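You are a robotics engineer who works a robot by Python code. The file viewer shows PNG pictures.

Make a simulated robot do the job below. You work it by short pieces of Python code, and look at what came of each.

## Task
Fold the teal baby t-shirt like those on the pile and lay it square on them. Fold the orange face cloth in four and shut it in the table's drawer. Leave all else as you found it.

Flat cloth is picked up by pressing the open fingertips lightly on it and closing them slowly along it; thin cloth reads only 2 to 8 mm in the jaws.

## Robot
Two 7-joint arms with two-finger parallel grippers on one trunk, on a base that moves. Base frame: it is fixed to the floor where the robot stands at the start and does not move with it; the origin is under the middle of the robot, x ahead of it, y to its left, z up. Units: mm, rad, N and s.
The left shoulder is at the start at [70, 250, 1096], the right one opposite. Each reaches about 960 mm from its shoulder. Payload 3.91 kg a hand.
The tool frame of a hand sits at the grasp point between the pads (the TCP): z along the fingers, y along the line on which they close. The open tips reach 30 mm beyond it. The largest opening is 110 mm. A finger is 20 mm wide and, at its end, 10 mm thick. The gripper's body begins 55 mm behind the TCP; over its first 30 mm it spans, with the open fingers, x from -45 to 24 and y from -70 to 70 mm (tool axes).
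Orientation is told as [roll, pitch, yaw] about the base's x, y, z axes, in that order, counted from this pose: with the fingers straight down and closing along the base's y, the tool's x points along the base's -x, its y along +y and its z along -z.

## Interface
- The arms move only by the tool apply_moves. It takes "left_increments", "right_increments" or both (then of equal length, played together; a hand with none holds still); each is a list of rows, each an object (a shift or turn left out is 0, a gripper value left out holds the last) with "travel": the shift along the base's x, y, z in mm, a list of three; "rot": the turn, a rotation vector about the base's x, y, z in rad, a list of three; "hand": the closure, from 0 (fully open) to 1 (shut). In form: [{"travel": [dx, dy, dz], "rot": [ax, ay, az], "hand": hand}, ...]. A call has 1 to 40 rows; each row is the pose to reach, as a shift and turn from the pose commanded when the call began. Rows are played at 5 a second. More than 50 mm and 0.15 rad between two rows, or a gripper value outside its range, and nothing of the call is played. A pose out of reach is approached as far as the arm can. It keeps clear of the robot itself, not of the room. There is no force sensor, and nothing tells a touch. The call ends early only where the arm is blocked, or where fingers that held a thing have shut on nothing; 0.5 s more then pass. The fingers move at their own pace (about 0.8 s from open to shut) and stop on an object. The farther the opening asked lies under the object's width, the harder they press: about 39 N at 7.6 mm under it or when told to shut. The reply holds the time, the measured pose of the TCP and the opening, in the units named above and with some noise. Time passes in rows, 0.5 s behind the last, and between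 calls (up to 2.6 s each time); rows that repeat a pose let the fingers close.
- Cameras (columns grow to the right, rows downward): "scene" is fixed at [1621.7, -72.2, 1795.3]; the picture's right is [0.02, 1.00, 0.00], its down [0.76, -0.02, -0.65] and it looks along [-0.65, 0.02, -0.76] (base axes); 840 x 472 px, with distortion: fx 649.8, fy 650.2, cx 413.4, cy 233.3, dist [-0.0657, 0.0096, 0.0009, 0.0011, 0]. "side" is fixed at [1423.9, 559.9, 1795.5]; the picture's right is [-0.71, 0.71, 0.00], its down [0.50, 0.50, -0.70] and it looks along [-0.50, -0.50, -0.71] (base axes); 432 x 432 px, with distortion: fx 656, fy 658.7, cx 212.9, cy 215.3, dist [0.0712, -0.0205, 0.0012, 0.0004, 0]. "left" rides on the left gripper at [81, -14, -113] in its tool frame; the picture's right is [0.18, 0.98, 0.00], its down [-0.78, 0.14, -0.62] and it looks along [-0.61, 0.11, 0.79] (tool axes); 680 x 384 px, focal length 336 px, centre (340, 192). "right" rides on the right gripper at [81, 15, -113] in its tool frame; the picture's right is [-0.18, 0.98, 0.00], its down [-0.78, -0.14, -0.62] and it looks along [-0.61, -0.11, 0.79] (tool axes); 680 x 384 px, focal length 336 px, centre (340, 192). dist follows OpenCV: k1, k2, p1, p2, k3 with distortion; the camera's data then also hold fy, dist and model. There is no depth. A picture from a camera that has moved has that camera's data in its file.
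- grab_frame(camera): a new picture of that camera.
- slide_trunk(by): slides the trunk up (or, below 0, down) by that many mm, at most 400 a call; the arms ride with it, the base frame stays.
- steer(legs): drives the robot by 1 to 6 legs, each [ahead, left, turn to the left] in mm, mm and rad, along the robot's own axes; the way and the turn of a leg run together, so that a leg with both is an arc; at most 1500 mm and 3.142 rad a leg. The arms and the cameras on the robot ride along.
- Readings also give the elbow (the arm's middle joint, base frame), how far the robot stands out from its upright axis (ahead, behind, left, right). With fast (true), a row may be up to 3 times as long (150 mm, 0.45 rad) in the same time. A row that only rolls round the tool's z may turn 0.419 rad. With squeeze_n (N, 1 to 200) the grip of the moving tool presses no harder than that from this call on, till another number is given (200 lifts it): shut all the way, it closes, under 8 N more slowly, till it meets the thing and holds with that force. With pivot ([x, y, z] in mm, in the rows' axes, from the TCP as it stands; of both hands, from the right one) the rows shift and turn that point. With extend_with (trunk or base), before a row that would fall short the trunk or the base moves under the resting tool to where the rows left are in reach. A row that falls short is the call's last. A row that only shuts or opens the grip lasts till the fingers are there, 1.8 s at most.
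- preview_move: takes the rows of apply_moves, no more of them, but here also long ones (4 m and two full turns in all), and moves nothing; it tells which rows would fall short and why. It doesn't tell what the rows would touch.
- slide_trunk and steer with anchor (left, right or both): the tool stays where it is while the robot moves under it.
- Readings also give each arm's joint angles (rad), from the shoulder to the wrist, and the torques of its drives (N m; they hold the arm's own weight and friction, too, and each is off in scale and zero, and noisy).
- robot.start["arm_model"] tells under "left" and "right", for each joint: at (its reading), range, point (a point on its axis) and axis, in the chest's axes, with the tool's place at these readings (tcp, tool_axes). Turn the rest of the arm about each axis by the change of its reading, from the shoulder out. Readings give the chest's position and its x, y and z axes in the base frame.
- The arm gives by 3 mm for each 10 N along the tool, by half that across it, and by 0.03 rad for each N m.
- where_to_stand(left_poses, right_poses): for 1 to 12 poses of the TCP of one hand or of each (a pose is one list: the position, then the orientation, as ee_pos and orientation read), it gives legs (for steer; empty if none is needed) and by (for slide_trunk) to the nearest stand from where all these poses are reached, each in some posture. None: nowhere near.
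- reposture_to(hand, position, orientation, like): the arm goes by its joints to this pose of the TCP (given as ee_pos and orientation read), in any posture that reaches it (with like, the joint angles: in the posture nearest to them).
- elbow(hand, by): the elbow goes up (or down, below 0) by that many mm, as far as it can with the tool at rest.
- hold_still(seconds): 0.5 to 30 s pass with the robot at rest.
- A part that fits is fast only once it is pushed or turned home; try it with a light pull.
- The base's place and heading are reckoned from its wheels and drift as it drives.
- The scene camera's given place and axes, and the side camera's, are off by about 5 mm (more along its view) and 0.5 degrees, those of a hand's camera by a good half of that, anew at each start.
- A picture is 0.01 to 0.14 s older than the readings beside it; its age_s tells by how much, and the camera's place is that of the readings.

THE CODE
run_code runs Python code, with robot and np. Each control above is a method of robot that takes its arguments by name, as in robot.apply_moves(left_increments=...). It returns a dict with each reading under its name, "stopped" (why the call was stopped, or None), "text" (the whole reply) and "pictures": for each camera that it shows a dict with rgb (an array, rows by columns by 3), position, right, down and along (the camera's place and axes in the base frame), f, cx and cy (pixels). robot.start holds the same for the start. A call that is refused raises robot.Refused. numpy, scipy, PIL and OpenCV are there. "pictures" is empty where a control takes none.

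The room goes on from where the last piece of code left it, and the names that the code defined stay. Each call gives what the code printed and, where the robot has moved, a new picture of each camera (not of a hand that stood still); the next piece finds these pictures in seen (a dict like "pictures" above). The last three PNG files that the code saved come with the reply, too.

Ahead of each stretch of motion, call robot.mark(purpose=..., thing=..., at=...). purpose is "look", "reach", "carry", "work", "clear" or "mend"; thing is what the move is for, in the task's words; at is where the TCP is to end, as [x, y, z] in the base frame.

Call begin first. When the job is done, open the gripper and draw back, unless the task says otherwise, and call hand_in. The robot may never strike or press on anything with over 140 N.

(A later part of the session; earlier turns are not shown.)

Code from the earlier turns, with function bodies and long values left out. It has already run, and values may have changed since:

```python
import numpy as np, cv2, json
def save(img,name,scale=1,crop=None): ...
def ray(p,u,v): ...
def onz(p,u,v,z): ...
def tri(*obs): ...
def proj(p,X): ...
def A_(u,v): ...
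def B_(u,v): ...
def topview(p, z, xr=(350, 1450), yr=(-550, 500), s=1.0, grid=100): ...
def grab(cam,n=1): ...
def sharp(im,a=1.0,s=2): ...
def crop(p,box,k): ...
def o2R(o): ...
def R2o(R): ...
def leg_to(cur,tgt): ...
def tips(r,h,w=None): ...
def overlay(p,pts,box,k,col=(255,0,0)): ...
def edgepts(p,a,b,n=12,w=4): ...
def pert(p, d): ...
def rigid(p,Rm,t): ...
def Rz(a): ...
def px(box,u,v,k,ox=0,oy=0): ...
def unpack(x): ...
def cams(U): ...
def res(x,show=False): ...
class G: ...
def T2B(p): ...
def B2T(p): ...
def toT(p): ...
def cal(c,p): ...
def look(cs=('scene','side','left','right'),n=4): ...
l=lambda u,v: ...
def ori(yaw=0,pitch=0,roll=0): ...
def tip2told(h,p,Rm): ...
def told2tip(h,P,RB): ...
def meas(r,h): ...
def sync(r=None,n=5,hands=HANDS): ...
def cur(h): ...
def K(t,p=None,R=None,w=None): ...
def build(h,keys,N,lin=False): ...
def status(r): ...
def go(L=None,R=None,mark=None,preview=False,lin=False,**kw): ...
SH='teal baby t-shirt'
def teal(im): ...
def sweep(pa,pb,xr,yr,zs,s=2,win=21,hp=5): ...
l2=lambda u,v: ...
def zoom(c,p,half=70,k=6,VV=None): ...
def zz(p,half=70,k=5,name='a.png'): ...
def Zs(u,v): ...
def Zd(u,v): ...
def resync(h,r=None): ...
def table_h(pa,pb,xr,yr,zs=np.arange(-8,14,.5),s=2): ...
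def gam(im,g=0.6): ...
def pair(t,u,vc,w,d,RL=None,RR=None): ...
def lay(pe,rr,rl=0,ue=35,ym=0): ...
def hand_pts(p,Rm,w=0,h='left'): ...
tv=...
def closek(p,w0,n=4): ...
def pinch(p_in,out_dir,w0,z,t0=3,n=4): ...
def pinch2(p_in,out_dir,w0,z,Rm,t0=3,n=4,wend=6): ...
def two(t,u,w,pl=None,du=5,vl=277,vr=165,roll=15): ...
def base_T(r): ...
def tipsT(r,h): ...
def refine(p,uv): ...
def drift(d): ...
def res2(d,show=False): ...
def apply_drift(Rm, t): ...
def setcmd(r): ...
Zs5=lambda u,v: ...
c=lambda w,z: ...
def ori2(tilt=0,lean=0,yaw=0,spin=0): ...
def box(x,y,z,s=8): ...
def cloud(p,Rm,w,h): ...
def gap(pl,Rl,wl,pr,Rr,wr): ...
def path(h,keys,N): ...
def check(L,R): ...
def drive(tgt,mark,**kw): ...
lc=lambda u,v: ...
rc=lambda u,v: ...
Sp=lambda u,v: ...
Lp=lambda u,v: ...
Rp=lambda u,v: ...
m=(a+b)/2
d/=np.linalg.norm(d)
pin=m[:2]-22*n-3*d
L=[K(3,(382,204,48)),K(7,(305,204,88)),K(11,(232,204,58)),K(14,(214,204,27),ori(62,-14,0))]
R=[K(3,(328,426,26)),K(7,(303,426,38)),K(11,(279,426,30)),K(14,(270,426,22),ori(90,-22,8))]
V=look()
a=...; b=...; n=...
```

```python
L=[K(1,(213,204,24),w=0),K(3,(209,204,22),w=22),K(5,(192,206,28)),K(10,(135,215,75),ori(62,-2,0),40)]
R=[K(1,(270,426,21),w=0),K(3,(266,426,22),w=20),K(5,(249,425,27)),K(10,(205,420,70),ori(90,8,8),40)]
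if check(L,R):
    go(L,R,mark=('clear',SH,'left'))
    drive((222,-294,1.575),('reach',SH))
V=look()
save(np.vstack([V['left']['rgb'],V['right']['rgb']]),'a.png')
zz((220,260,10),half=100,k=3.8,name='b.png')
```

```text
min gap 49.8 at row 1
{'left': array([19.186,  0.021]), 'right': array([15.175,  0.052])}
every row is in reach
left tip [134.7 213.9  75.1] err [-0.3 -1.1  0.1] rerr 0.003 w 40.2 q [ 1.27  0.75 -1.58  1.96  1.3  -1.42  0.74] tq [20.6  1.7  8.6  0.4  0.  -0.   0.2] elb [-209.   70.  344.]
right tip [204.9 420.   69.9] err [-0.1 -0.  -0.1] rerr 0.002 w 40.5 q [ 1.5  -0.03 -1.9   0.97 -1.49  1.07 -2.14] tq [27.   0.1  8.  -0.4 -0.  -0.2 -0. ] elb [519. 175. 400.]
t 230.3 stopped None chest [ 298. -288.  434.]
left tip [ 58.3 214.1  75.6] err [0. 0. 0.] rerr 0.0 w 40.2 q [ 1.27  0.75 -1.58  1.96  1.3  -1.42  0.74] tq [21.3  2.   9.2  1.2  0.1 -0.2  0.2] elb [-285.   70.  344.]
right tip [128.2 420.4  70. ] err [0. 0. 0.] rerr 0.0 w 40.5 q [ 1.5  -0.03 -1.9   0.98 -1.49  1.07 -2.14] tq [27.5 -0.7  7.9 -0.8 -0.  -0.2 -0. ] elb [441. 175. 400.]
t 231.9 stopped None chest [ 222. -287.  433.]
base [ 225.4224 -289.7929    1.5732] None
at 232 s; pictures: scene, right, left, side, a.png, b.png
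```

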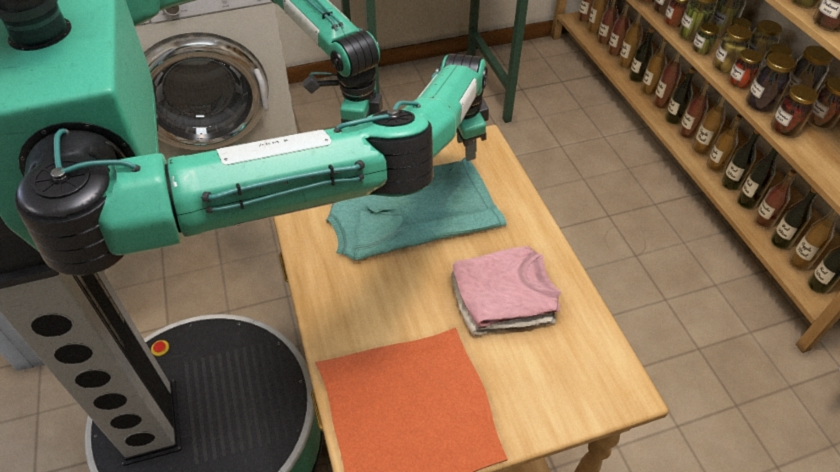

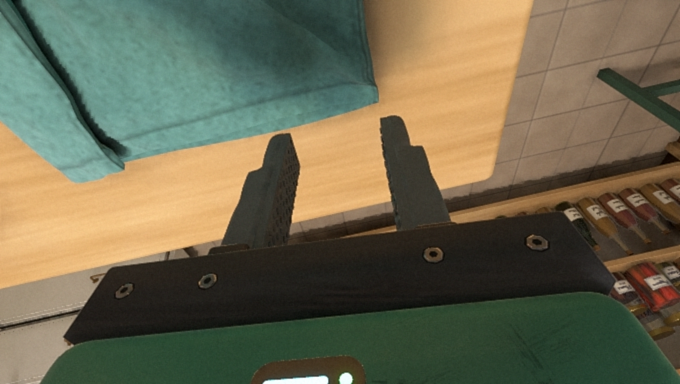

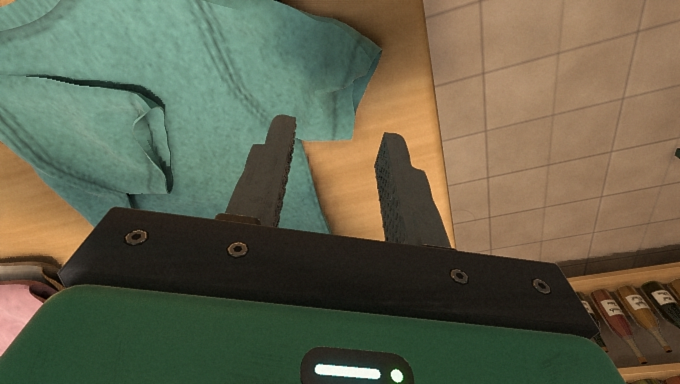

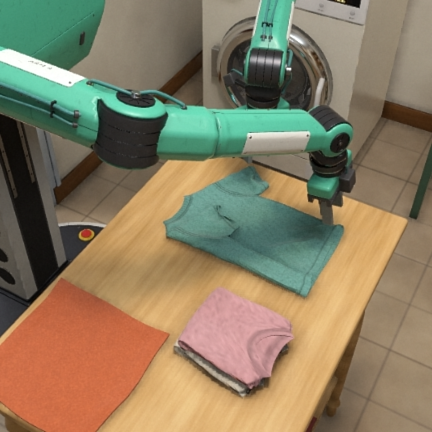

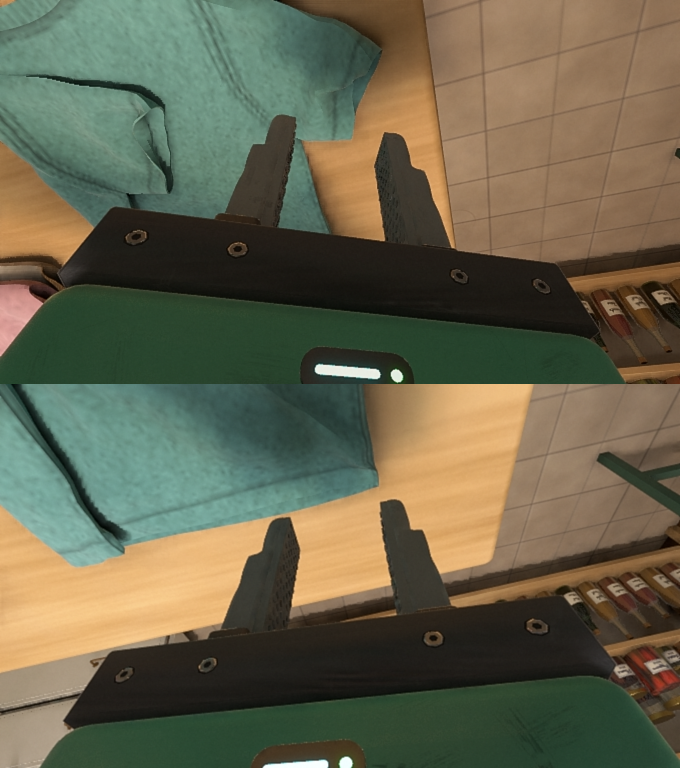

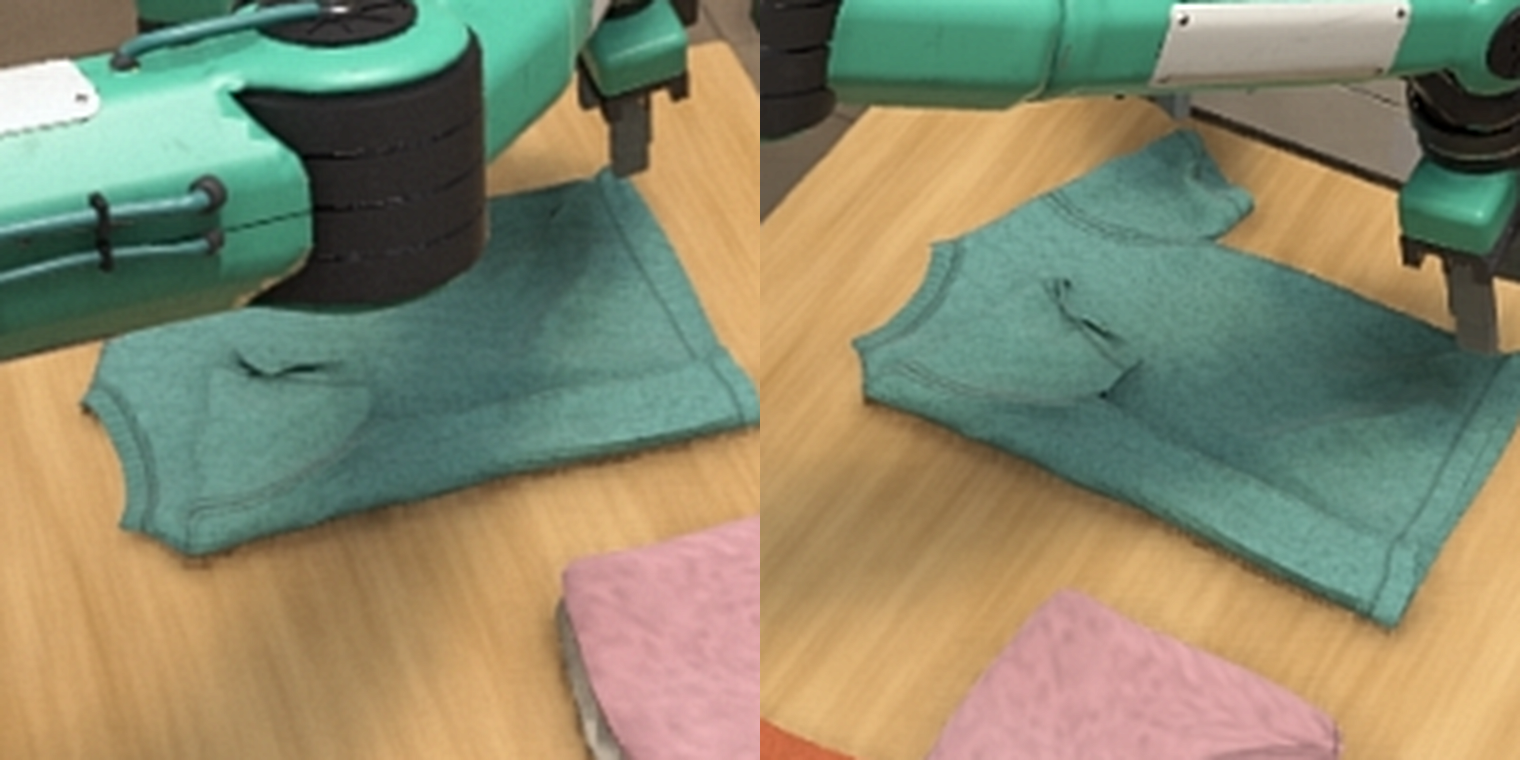

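```python
print('edge L',[onz(V['left'],*q,3.5).round(1) for q in [(424,10),(440,130),(452,230)]])
print('edge R',[onz(V['right'],*q,3.5).round(1) for q in [(532,10),(505,120),(440,189),(300,222)]])
print('hem L corner',onz(V['right'],378,101,7).round(1),onz(*Zs(607,170),7).round(1),'seam',onz(V['right'],362,5,7).round(1),'hem R fold',onz(V['right'],78,183,7).round(1),'flap corner',onz(V['right'],124,168,12).round(1))
print('cuff under',tri((V['left'],353,139),Zd(1253,203)),'cuff top',tri((V['left'],382,49),Zd(1192,130)),'armpit',tri((V['left'],303,140),Zd(1217,241)))
bl=(240,0,440,180)
save(gam(sharp(crop(V['left'],bl,4.5),.6,3),0.8),'a.png')
```

```text
edge L [array([  0.2, 185.6,   3.5]), array([  0.5, 264.2,   3.5]), array([  2. , 366.2,   3.5])]
edge R [array([ -1.7, 407.7,   3.5]), array([ -0.7, 484.9,   3.5]), array([ 46.1, 545.1,   3.5]), array([172.9, 546.6,   3.5])]
hem L corner [ 94.9 442.3   7. ] [ 97.3 433.3   7. ] seam [ 98.9 383.2   7. ] hem R fold [304.4 452.5   7. ] flap corner [266.5 445.7  12. ]
cuff under (array([ 61. , 248.8,  10.5]), [1.6, 1.6]) cuff top (array([ 29.1, 192.9,  18.7]), [2.5, 2.5]) armpit (array([ 96.1, 242.7,   5.6]), [1.0, 1.0])
at 232 s; pictures: a.png
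```

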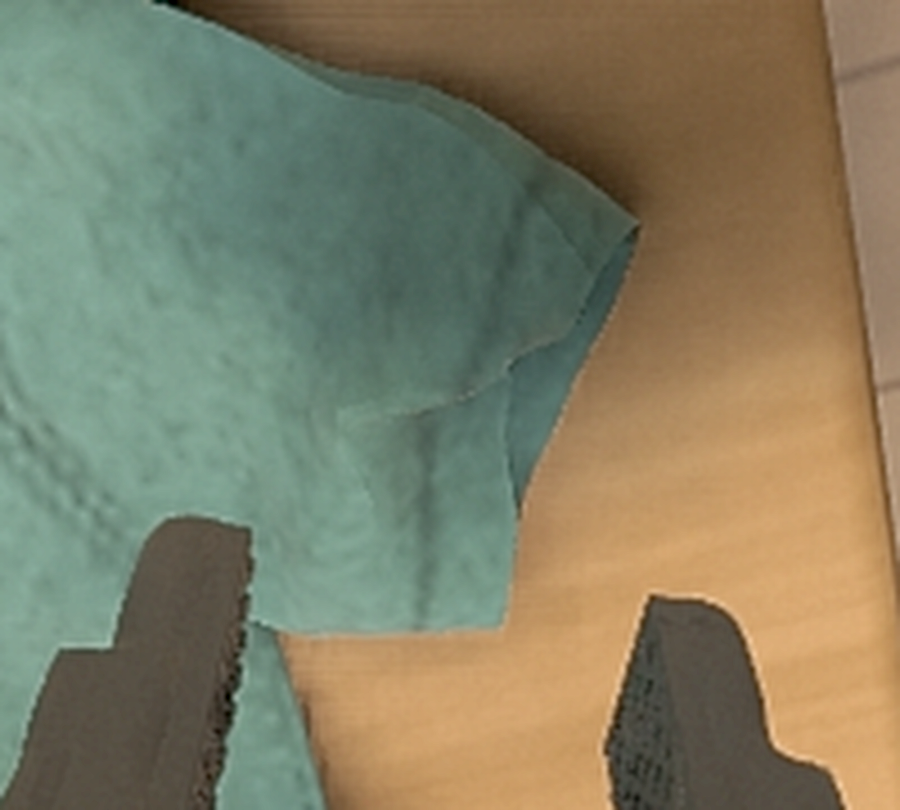

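```python
L=pinch2((64,208),(-0.87,0.49),42,4.5,ori(60,0,0),t0=5)
R=pinch2((117,424),(-1,0),40,5.0,ori(90,1,8),t0=5)
if check(L,R):
    go(L,R,mark=('reach',SH,'left'))
    if G.r['left_width']>1.5 and G.r['right_width']>1.5:
        L=[K(3,(75,209,48)),K(7,(151,209,90)),K(11,(222,208,64)),K(14,(241,208,34),ori(120,12,0))]
        R=[K(3,(121,424,25)),K(7,(153,424,43)),K(11,(184,424,33)),K(14,(194,424,22),ori(90,30,4))]
        if check(L,R): go(L,R,mark=('work',SH,'left'))
V=look()
save(np.vstack([V['left']['rgb'],V['right']['rgb']]),'a.png')
zz((230,270,10),half=100,k=3.8,name='b.png')
```

```text
min gap 36.6 at row 5
{'left': array([21.37,  0.01]), 'right': array([21.64 ,  0.025])}
every row is in reach
left tip [ 61.3 209.8   6.1] err [-1.   0.8  1.6] rerr 0.008 w 3.9 q [ 1.17  0.7  -1.64  1.89  1.17 -1.36  0.72] tq [18.   2.3  6.8  2.6  0.2  0.1  0.1] elb [-271.   70.  309.]
right tip [112.4 424.4   9.1] err [-2.6  0.4  4.1] rerr 0.004 w 2.8 q [ 1.39 -0.2  -1.96  0.7  -1.52  1.11 -2.2 ] tq [21.6  0.9  3.6 -1.  -0.3  0.4 -0. ] elb [376. 159. 357.]
t 234.1 stopped None chest [ 221. -288.  433.]
min gap 49.4 at row 1
{'left': array([25.616,  0.076]), 'right': array([11.427,  0.036])}
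every row is in reach
left tip [241.1 209.2  34.2] err [0.1 1.2 0.2] rerr 0.003 w 3.7 q [ 1.18  0.17 -1.59  1.61  1.15 -1.72  1.98] tq [24.3 -0.9  8.   2.5  0.  -0.   0.2] elb [-75. 145. 281.]
right tip [194.5 424.   21.8] err [ 0.5 -0.  -0.2] rerr 0.009 w 2.8 q [ 1.3   0.25 -1.7   1.06 -1.34  0.86 -2.49] tq [27.1 -0.6  8.6  1.6  0.3 -0.3  0. ] elb [552. 155. 327.]
t 238.0 stopped None chest [ 223. -287.  434.]
at 238 s; pictures: scene, right, left, side, a.png, b.png
```

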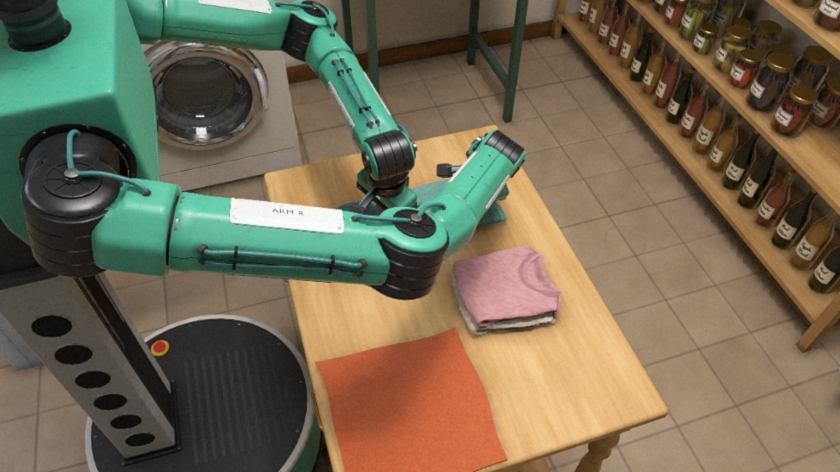

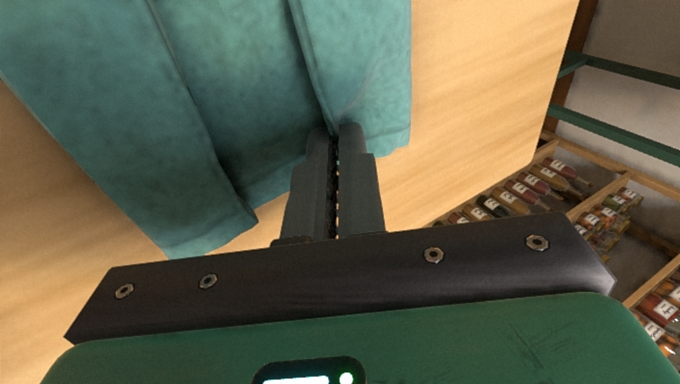

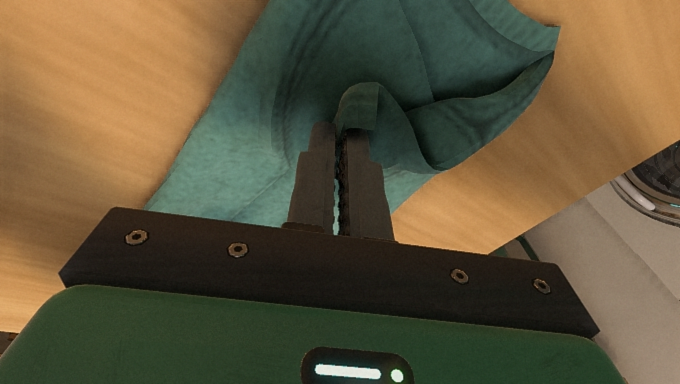

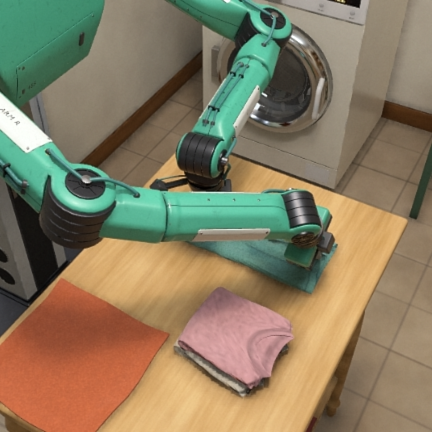

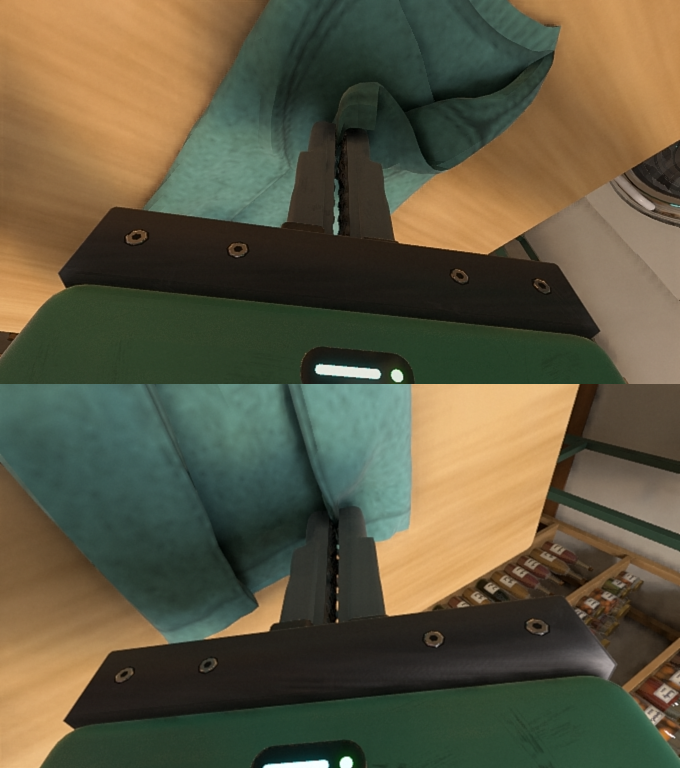

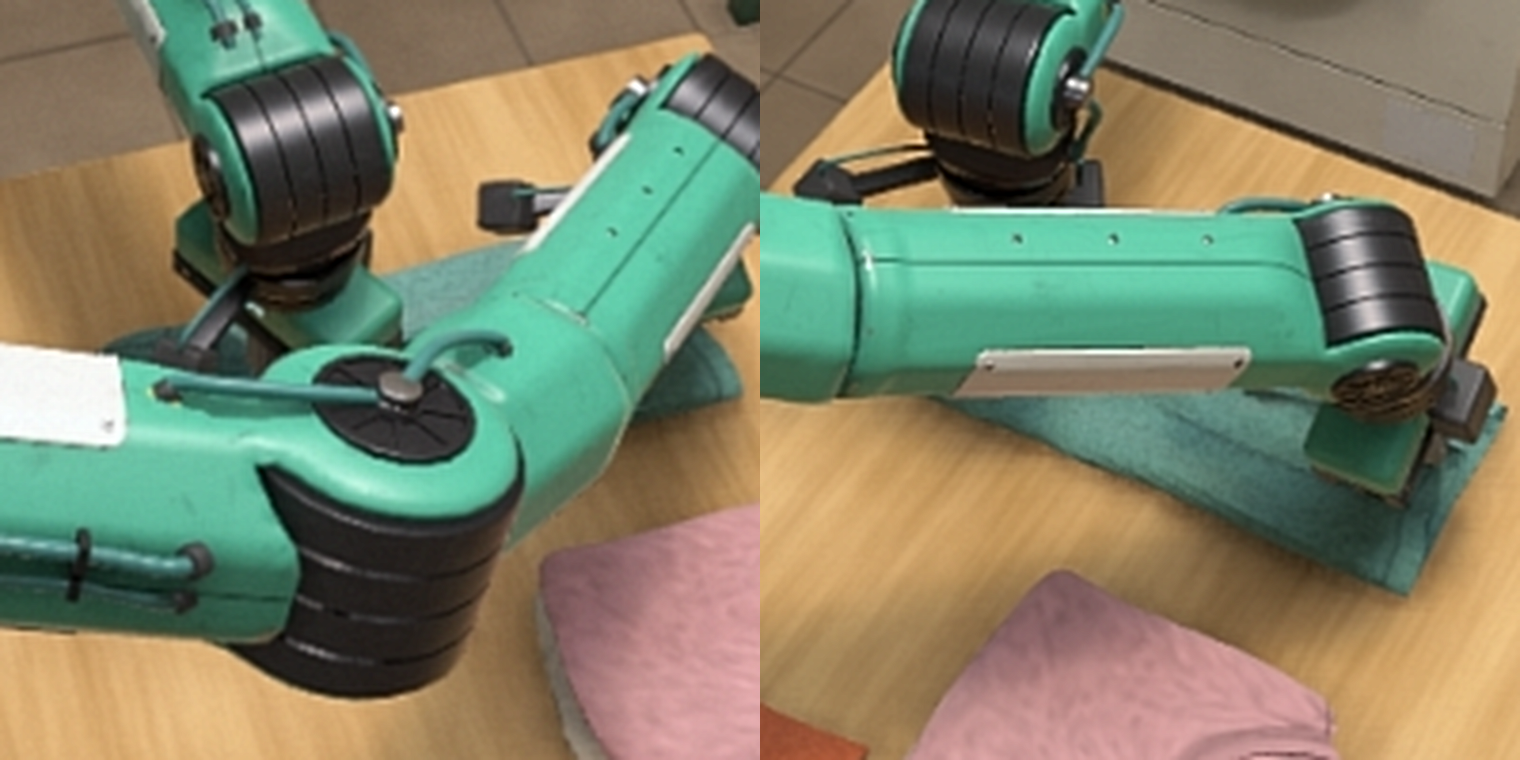

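```python
bl=(280,0,600,230)
save(gam(sharp(crop(V['left'],bl,4.2),.6,3),0.6),'a.png')
for q in [(559,27),(553,58),(440,172),(392,213),(268,0),(146,208)]: print(q,[onz(V['left'],*q,z).round() for z in (8,25,45)])
for q in [(411,5),(410,140),(167,255),(2,80),(257,222)]: print(q,onz(V['right'],*q,9).round(1))
```

```text
(559, 27) [array([178., 105.,   8.]), array([194., 110.,  25.]), array([213., 115.,  45.])]
(553, 58) [array([164., 114.,   8.]), array([181., 117.,  25.]), array([202., 122.,  45.])]
(440, 172) [array([149., 201.,   8.]), array([168., 195.,  25.]), array([191., 188.,  45.])]
(392, 213) [array([147., 248.,   8.]), array([166., 237.,  25.]), array([189., 224.,  45.])]
(268, 0) [array([296., 183.,   8.]), array([299., 179.,  25.]), array([302., 175.,  45.])]
(146, 208) [array([291., 327.,   8.]), array([294., 307.,  25.]), array([298., 284.,  45.])]
(411, 5) [140.1 379.6   9. ]
(410, 140) [141.7 453.5   9. ]
(167, 255) [287.8 451.3   9. ]
(2, 80) [293. 362.   9.]
(257, 222) [243.6 458.    9. ]
at 238 s; pictures: a.png
```

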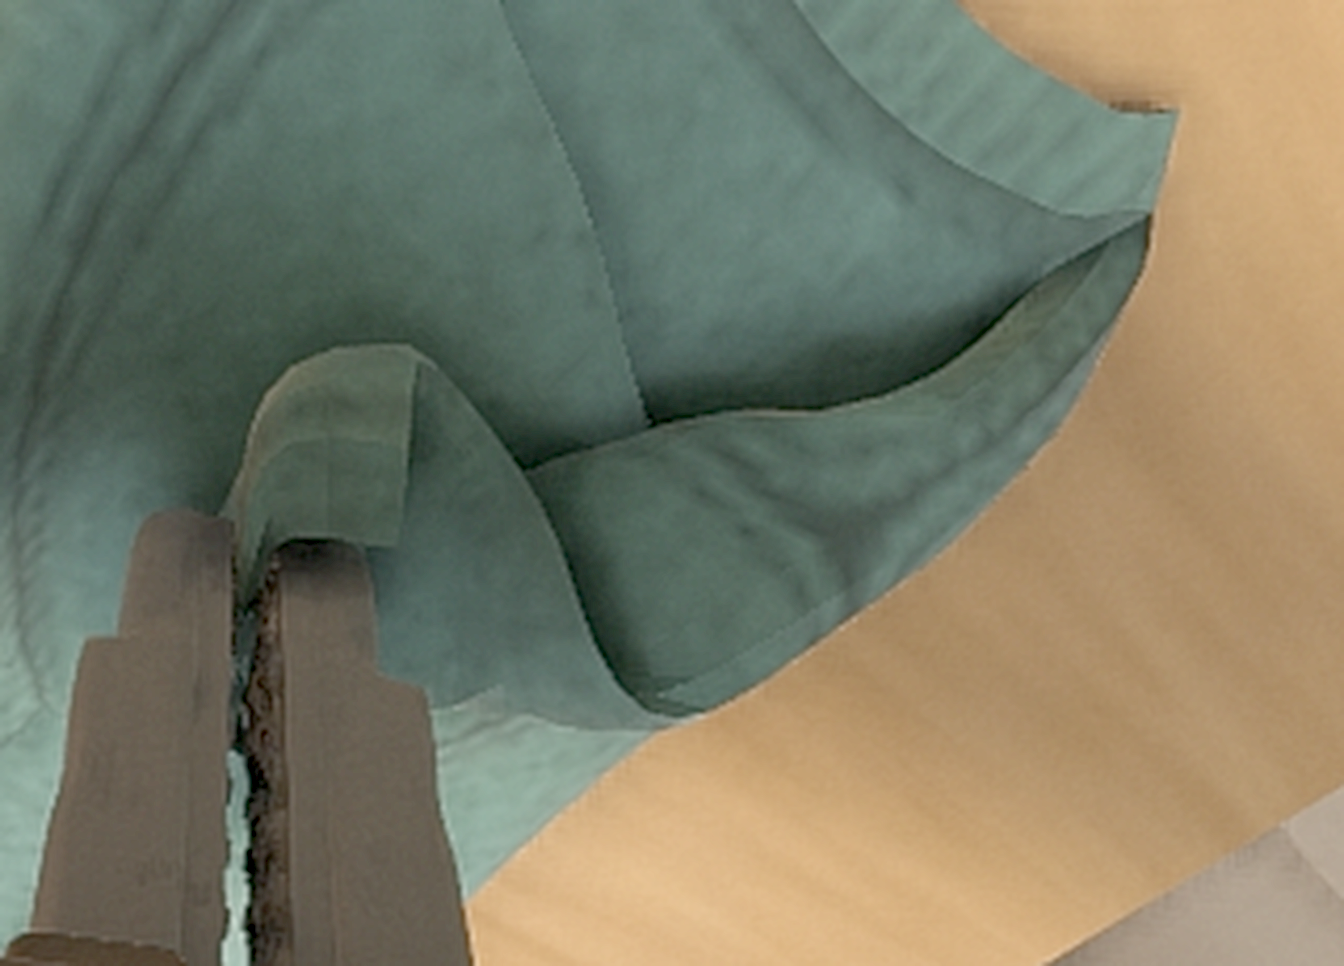

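```python
L=[K(3,(243,220,50)),K(7,(251,218,34),ori(122,4,28))]
if check(L,None): go(L,None,mark=('mend',SH,'left'))
V=look()
save(gam(sharp(crop(V['left'],(180,0,680,260),3),.6,3),0.6),'a.png')
```

```text
min gap 58.7 at row 1
{'left': array([8.455, 0.073])}
every row is in reach
left tip [251.4 218.3  34.2] err [0.4 0.3 0.2] rerr 0.004 w 3.7 q [ 1.17  0.22 -1.72  1.87  0.64 -1.6   2.29] tq [21.1 -0.3  7.9  2.8 -0.2 -0.   0.2] elb [-97. 139. 276.]
right tip [194.3 423.9  22. ] err [ 0.3 -0.1  0. ] rerr 0.009 w 2.8 q [ 1.3   0.25 -1.7   1.06 -1.34  0.86 -2.49] tq [26.5 -0.8  8.9  1.3  0.3 -0.3 -0. ] elb [552. 155. 327.]
t 239.8 stopped None chest [ 223. -287.  434.]
at 240 s; pictures: scene, left, side, a.png
```

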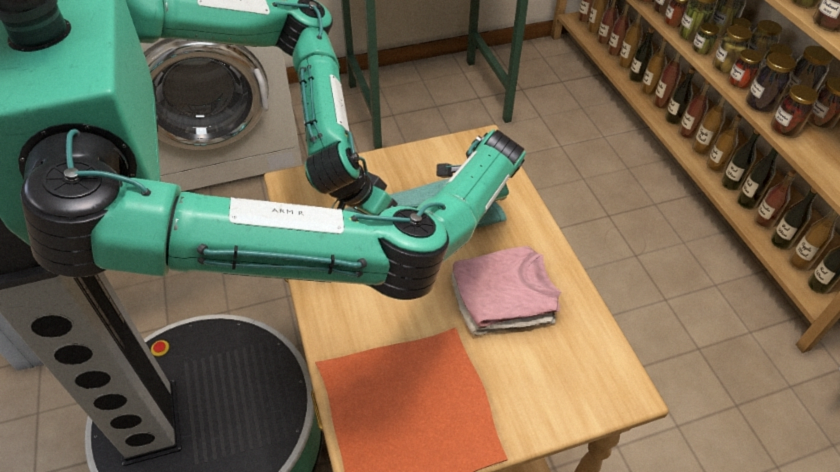

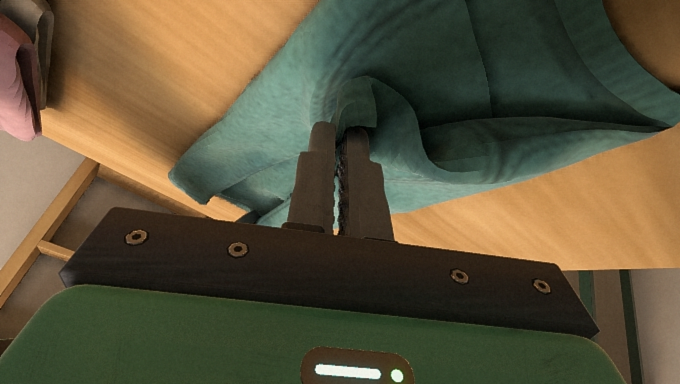

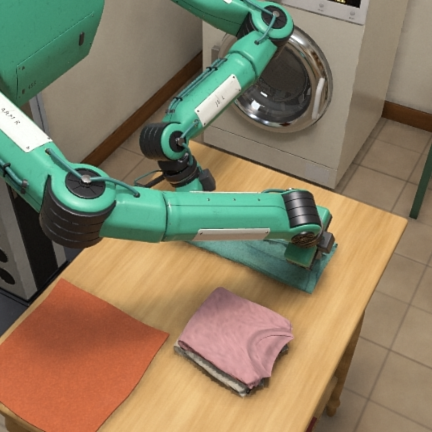

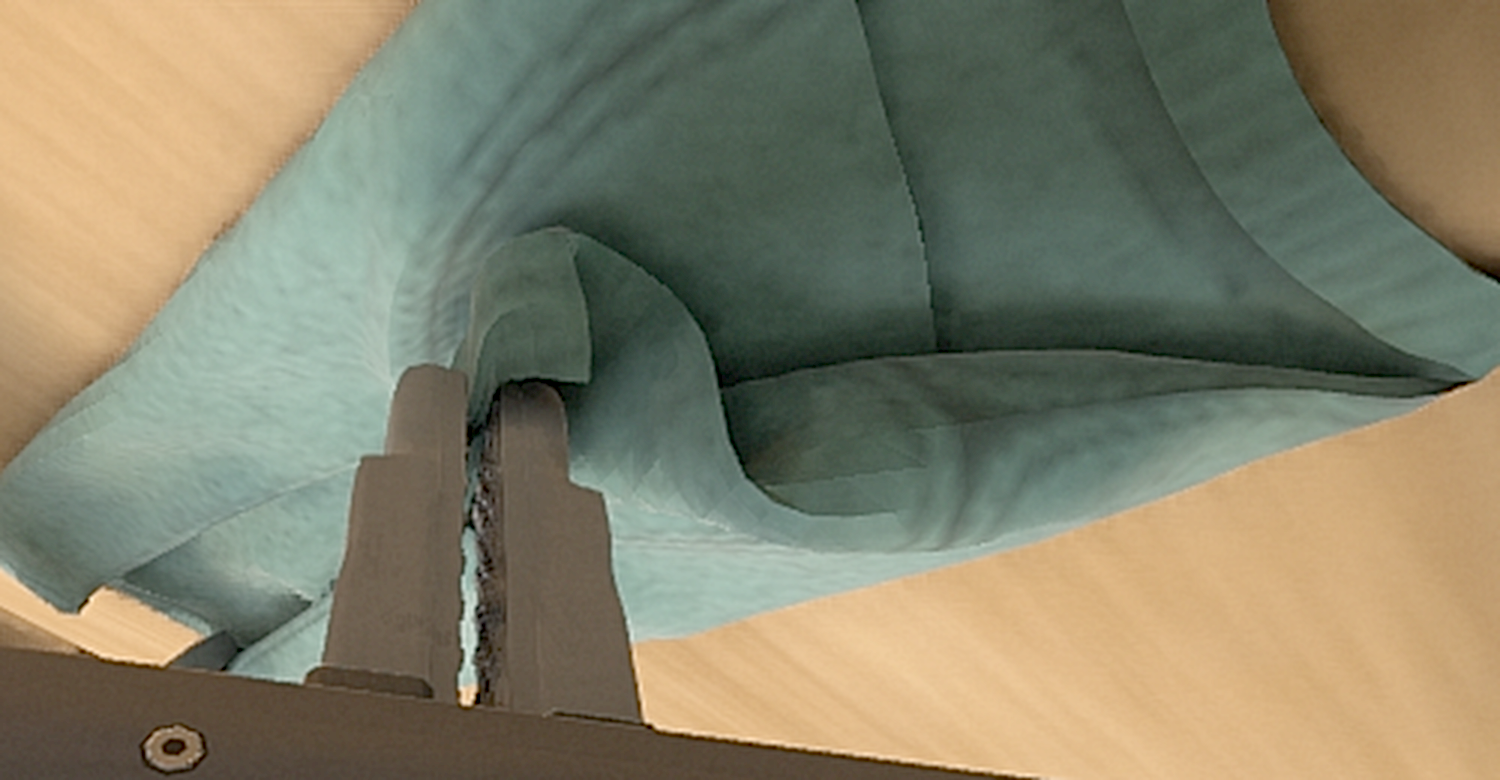

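```python
R=[K(1,(194,424,21),w=0),K(3,(198,424,22),w=20),K(5,(213,423,30)),K(8,(262,405,80),ori(90,24,4)),K(17,(385,190,110),ori(90,22,0),30)]
if check(None,R): go(None,R,mark=('clear',SH,'right'))
V=look()
save(np.vstack([V['left']['rgb'],V['right']['rgb']]),'a.png')
zz((220,230,10),half=80,k=4.7,name='b.png')
```

```text
min gap 22.8 at row 15
{'right': array([37.591,  0.013])}
every row is in reach
left tip [251.5 218.5  34.1] err [0.5 0.5 0.1] rerr 0.002 w 3.7 q [ 1.17  0.23 -1.72  1.87  0.64 -1.6   2.29] tq [20.8 -1.1  8.4  2.  -0.3 -0.1  0.3] elb [-98. 139. 276.]
right tip [385.5 190.6 109.8] err [ 0.5  0.6 -0.2] rerr 0.006 w 28.5 q [ 1.54  0.94 -1.87  2.08 -1.58  0.95 -2.04] tq [17.3  0.3  9.2  2.   0.1 -0.2  0. ] elb [783.  31. 420.]
t 244.2 stopped None chest [ 224. -288.  434.]
at 244 s; pictures: scene, right, side, a.png, b.png
```

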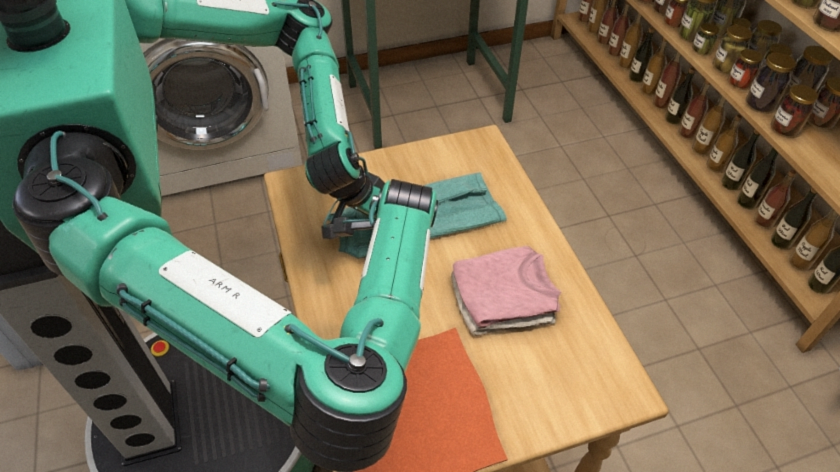

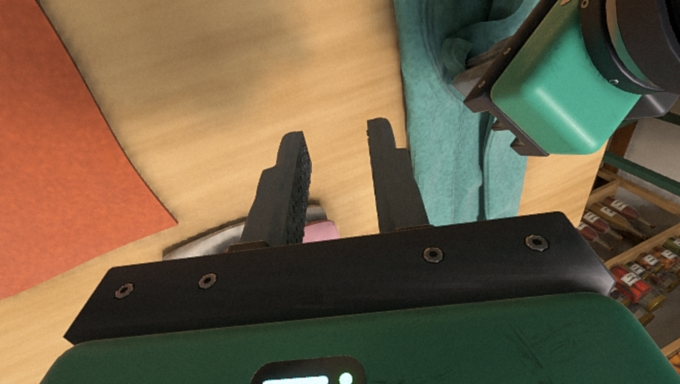

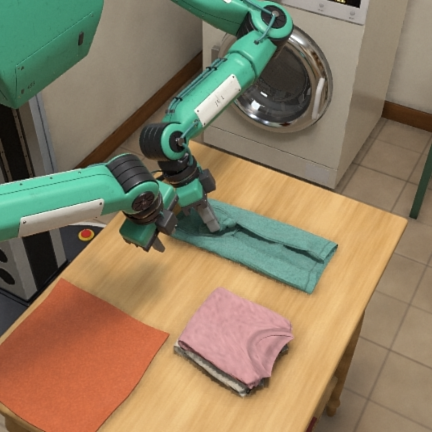

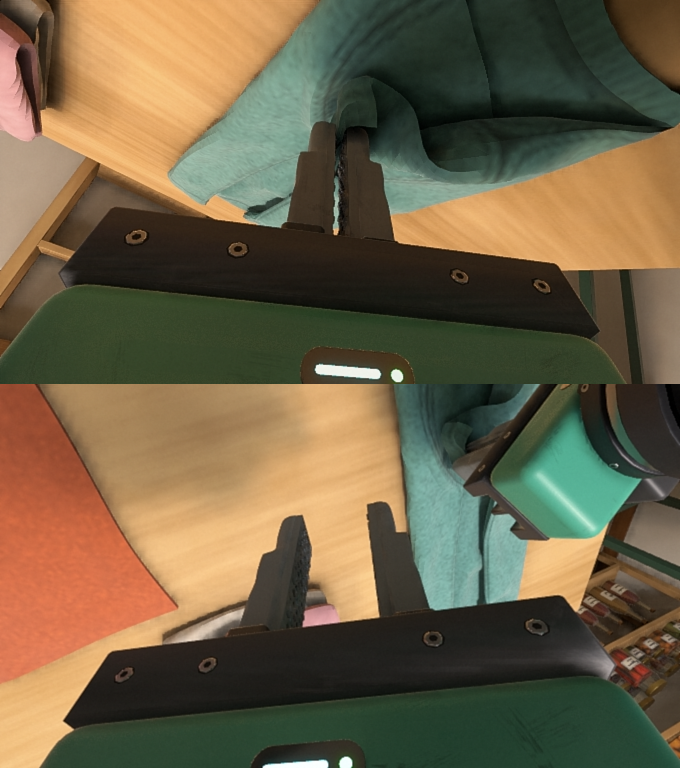

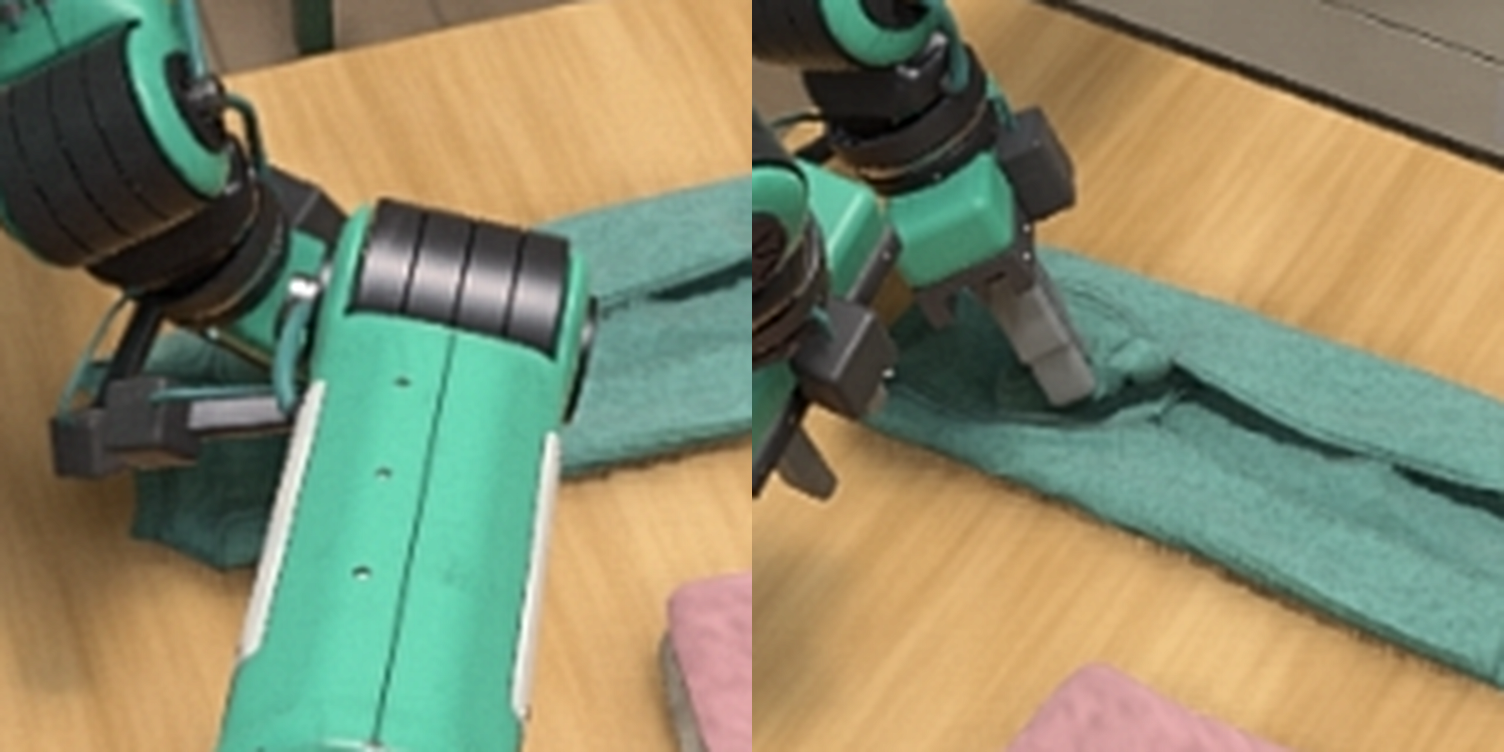

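```python
for q in [(670,128),(620,146),(560,167),(500,186),(440,203),(393,213)]: print(q,[onz(V['left'],*q,z).round() for z in (10,20,30)])
for q in [(560,117),(480,118),(420,128),(480,172),(430,160)]: print('in',q,[onz(V['left'],*q,z).round() for z in (20,30,45)])
for q in [(320,3),(240,92),(170,175),(603,5)]: print('r',q,onz(V['left'],*q,10).round())
save(gam(sharp(crop(V['right'],(380,0,560,150),6),.6,3),0.6),'a.png')
tv(('scene','side'),z=10,xr=(80,400),yr=(60,480),s=1.8,name='c.png')
```

```text
(670, 128) [array([168., 114.,  10.]), array([181., 113.,  20.]), array([193., 112.,  30.])]
(620, 146) [array([165., 131.,  10.]), array([177., 128.,  20.]), array([190., 126.,  30.])]
(560, 167) [array([160., 156.,  10.]), array([173., 151.,  20.]), array([186., 147.,  30.])]
(500, 186) [array([155., 189.,  10.]), array([169., 182.,  20.]), array([182., 174.,  30.])]
(440, 203) [array([151., 233.,  10.]), array([165., 222.,  20.]), array([179., 211.,  30.])]
(393, 213) [array([152., 277.,  10.]), array([166., 262.,  20.]), array([179., 247.,  30.])]
in (560, 117) [array([204., 140.,  20.]), array([215., 136.,  30.]), array([230., 131.,  45.])]
in (480, 118) [array([219., 164.,  20.]), array([228., 158.,  30.]), array([242., 150.,  45.])]
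in (420, 128) [array([228., 190.,  20.]), array([236., 182.,  30.]), array([248., 169.,  45.])]
in (480, 172) [array([185., 184.,  20.]), array([197., 177.,  30.]), array([215., 165.,  45.])]
in (430, 160) [array([205., 201.,  20.]), array([215., 191.,  30.]), array([231., 178.,  45.])]
r (320, 3) [295. 187.  10.]
r (240, 92) [295. 265.  10.]
r (170, 175) [290. 442.  10.]
r (603, 5) [235. 116.  10.]
at 244 s; pictures: a.png, c.png
```

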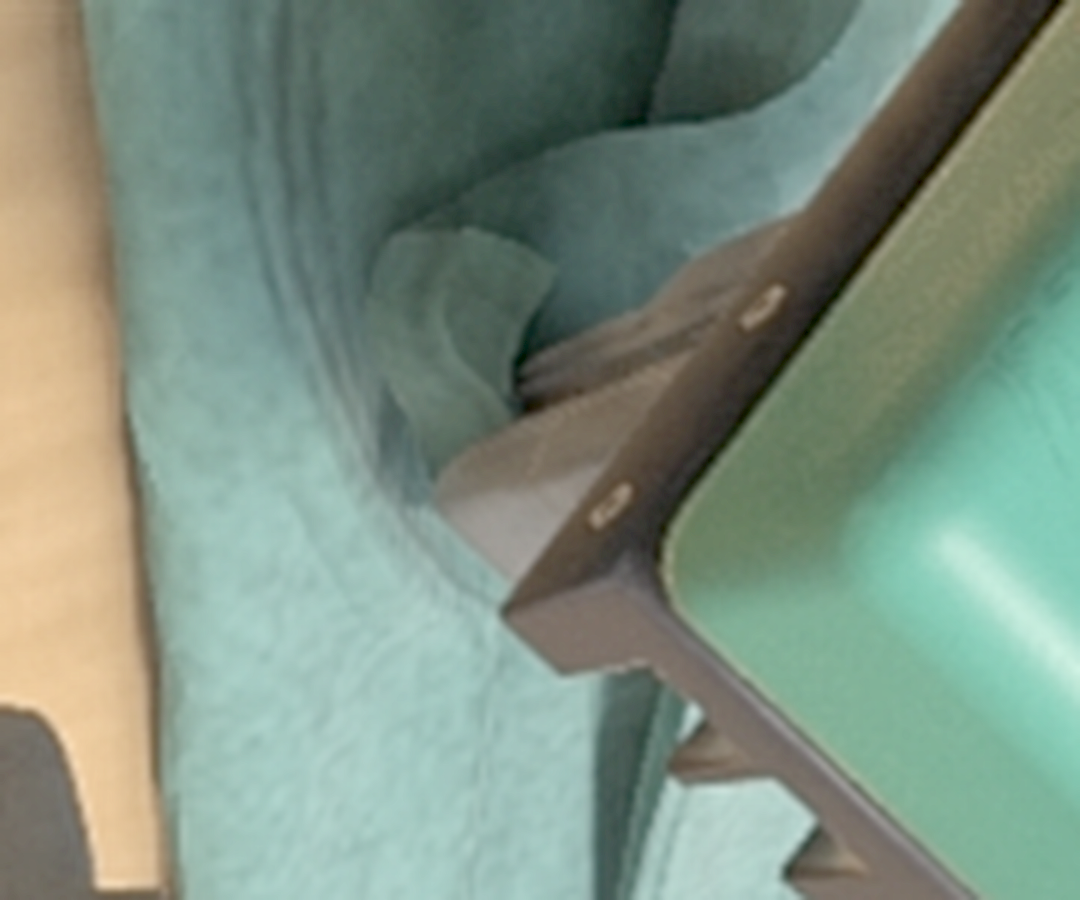

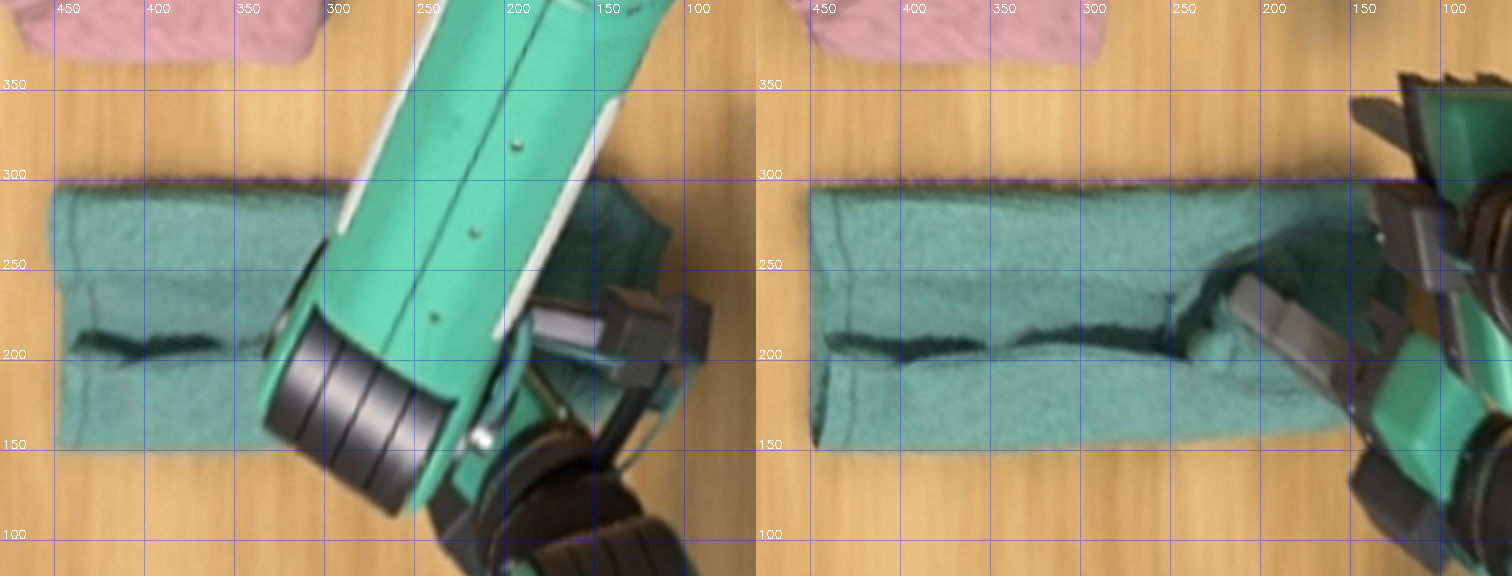

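```python
L=[K(3,(240,209,30),ori(115,4,14),0),K(5,(243,208,29),w=22),K(7,(255,208,38)),K(12,(215,215,85),ori(90,-6,4),22)]
if check(L,None): go(L,None,mark=('clear',SH,'left'))
V=look()
save(np.vstack([gam(crop(V['left'],(150,0,600,220),2.6),0.7),gam(crop(V['right'],(230,0,680,160),2.6),0.7)]),'a.png')
zz((220,200,10),half=60,k=6.2,name='b.png')
```

```text
min gap 31.8 at row 7
{'left': array([17.839,  0.094])}
every row is in reach
left tip [215.8 215.8  85. ] err [0.8 0.8 0. ] rerr 0.004 w 22.3 q [ 1.28  0.42 -1.58  1.86  1.22 -1.42  1.46] tq [22.  -0.3  9.1  1.8 -0.1  0.2  0.1] elb [-171.  135.  324.]
right tip [384.7 189.9 109.5] err [-0.3 -0.1 -0.5] rerr 0.006 w 28.5 q [ 1.56  0.93 -1.9   2.09 -1.57  0.94 -2.03] tq [18.   0.4  9.   2.2  0.1 -0.3  0. ] elb [782.  31. 425.]
t 247.0 stopped None chest [ 224. -287.  433.]
at 247 s; pictures: scene, left, side, a.png, b.png
```

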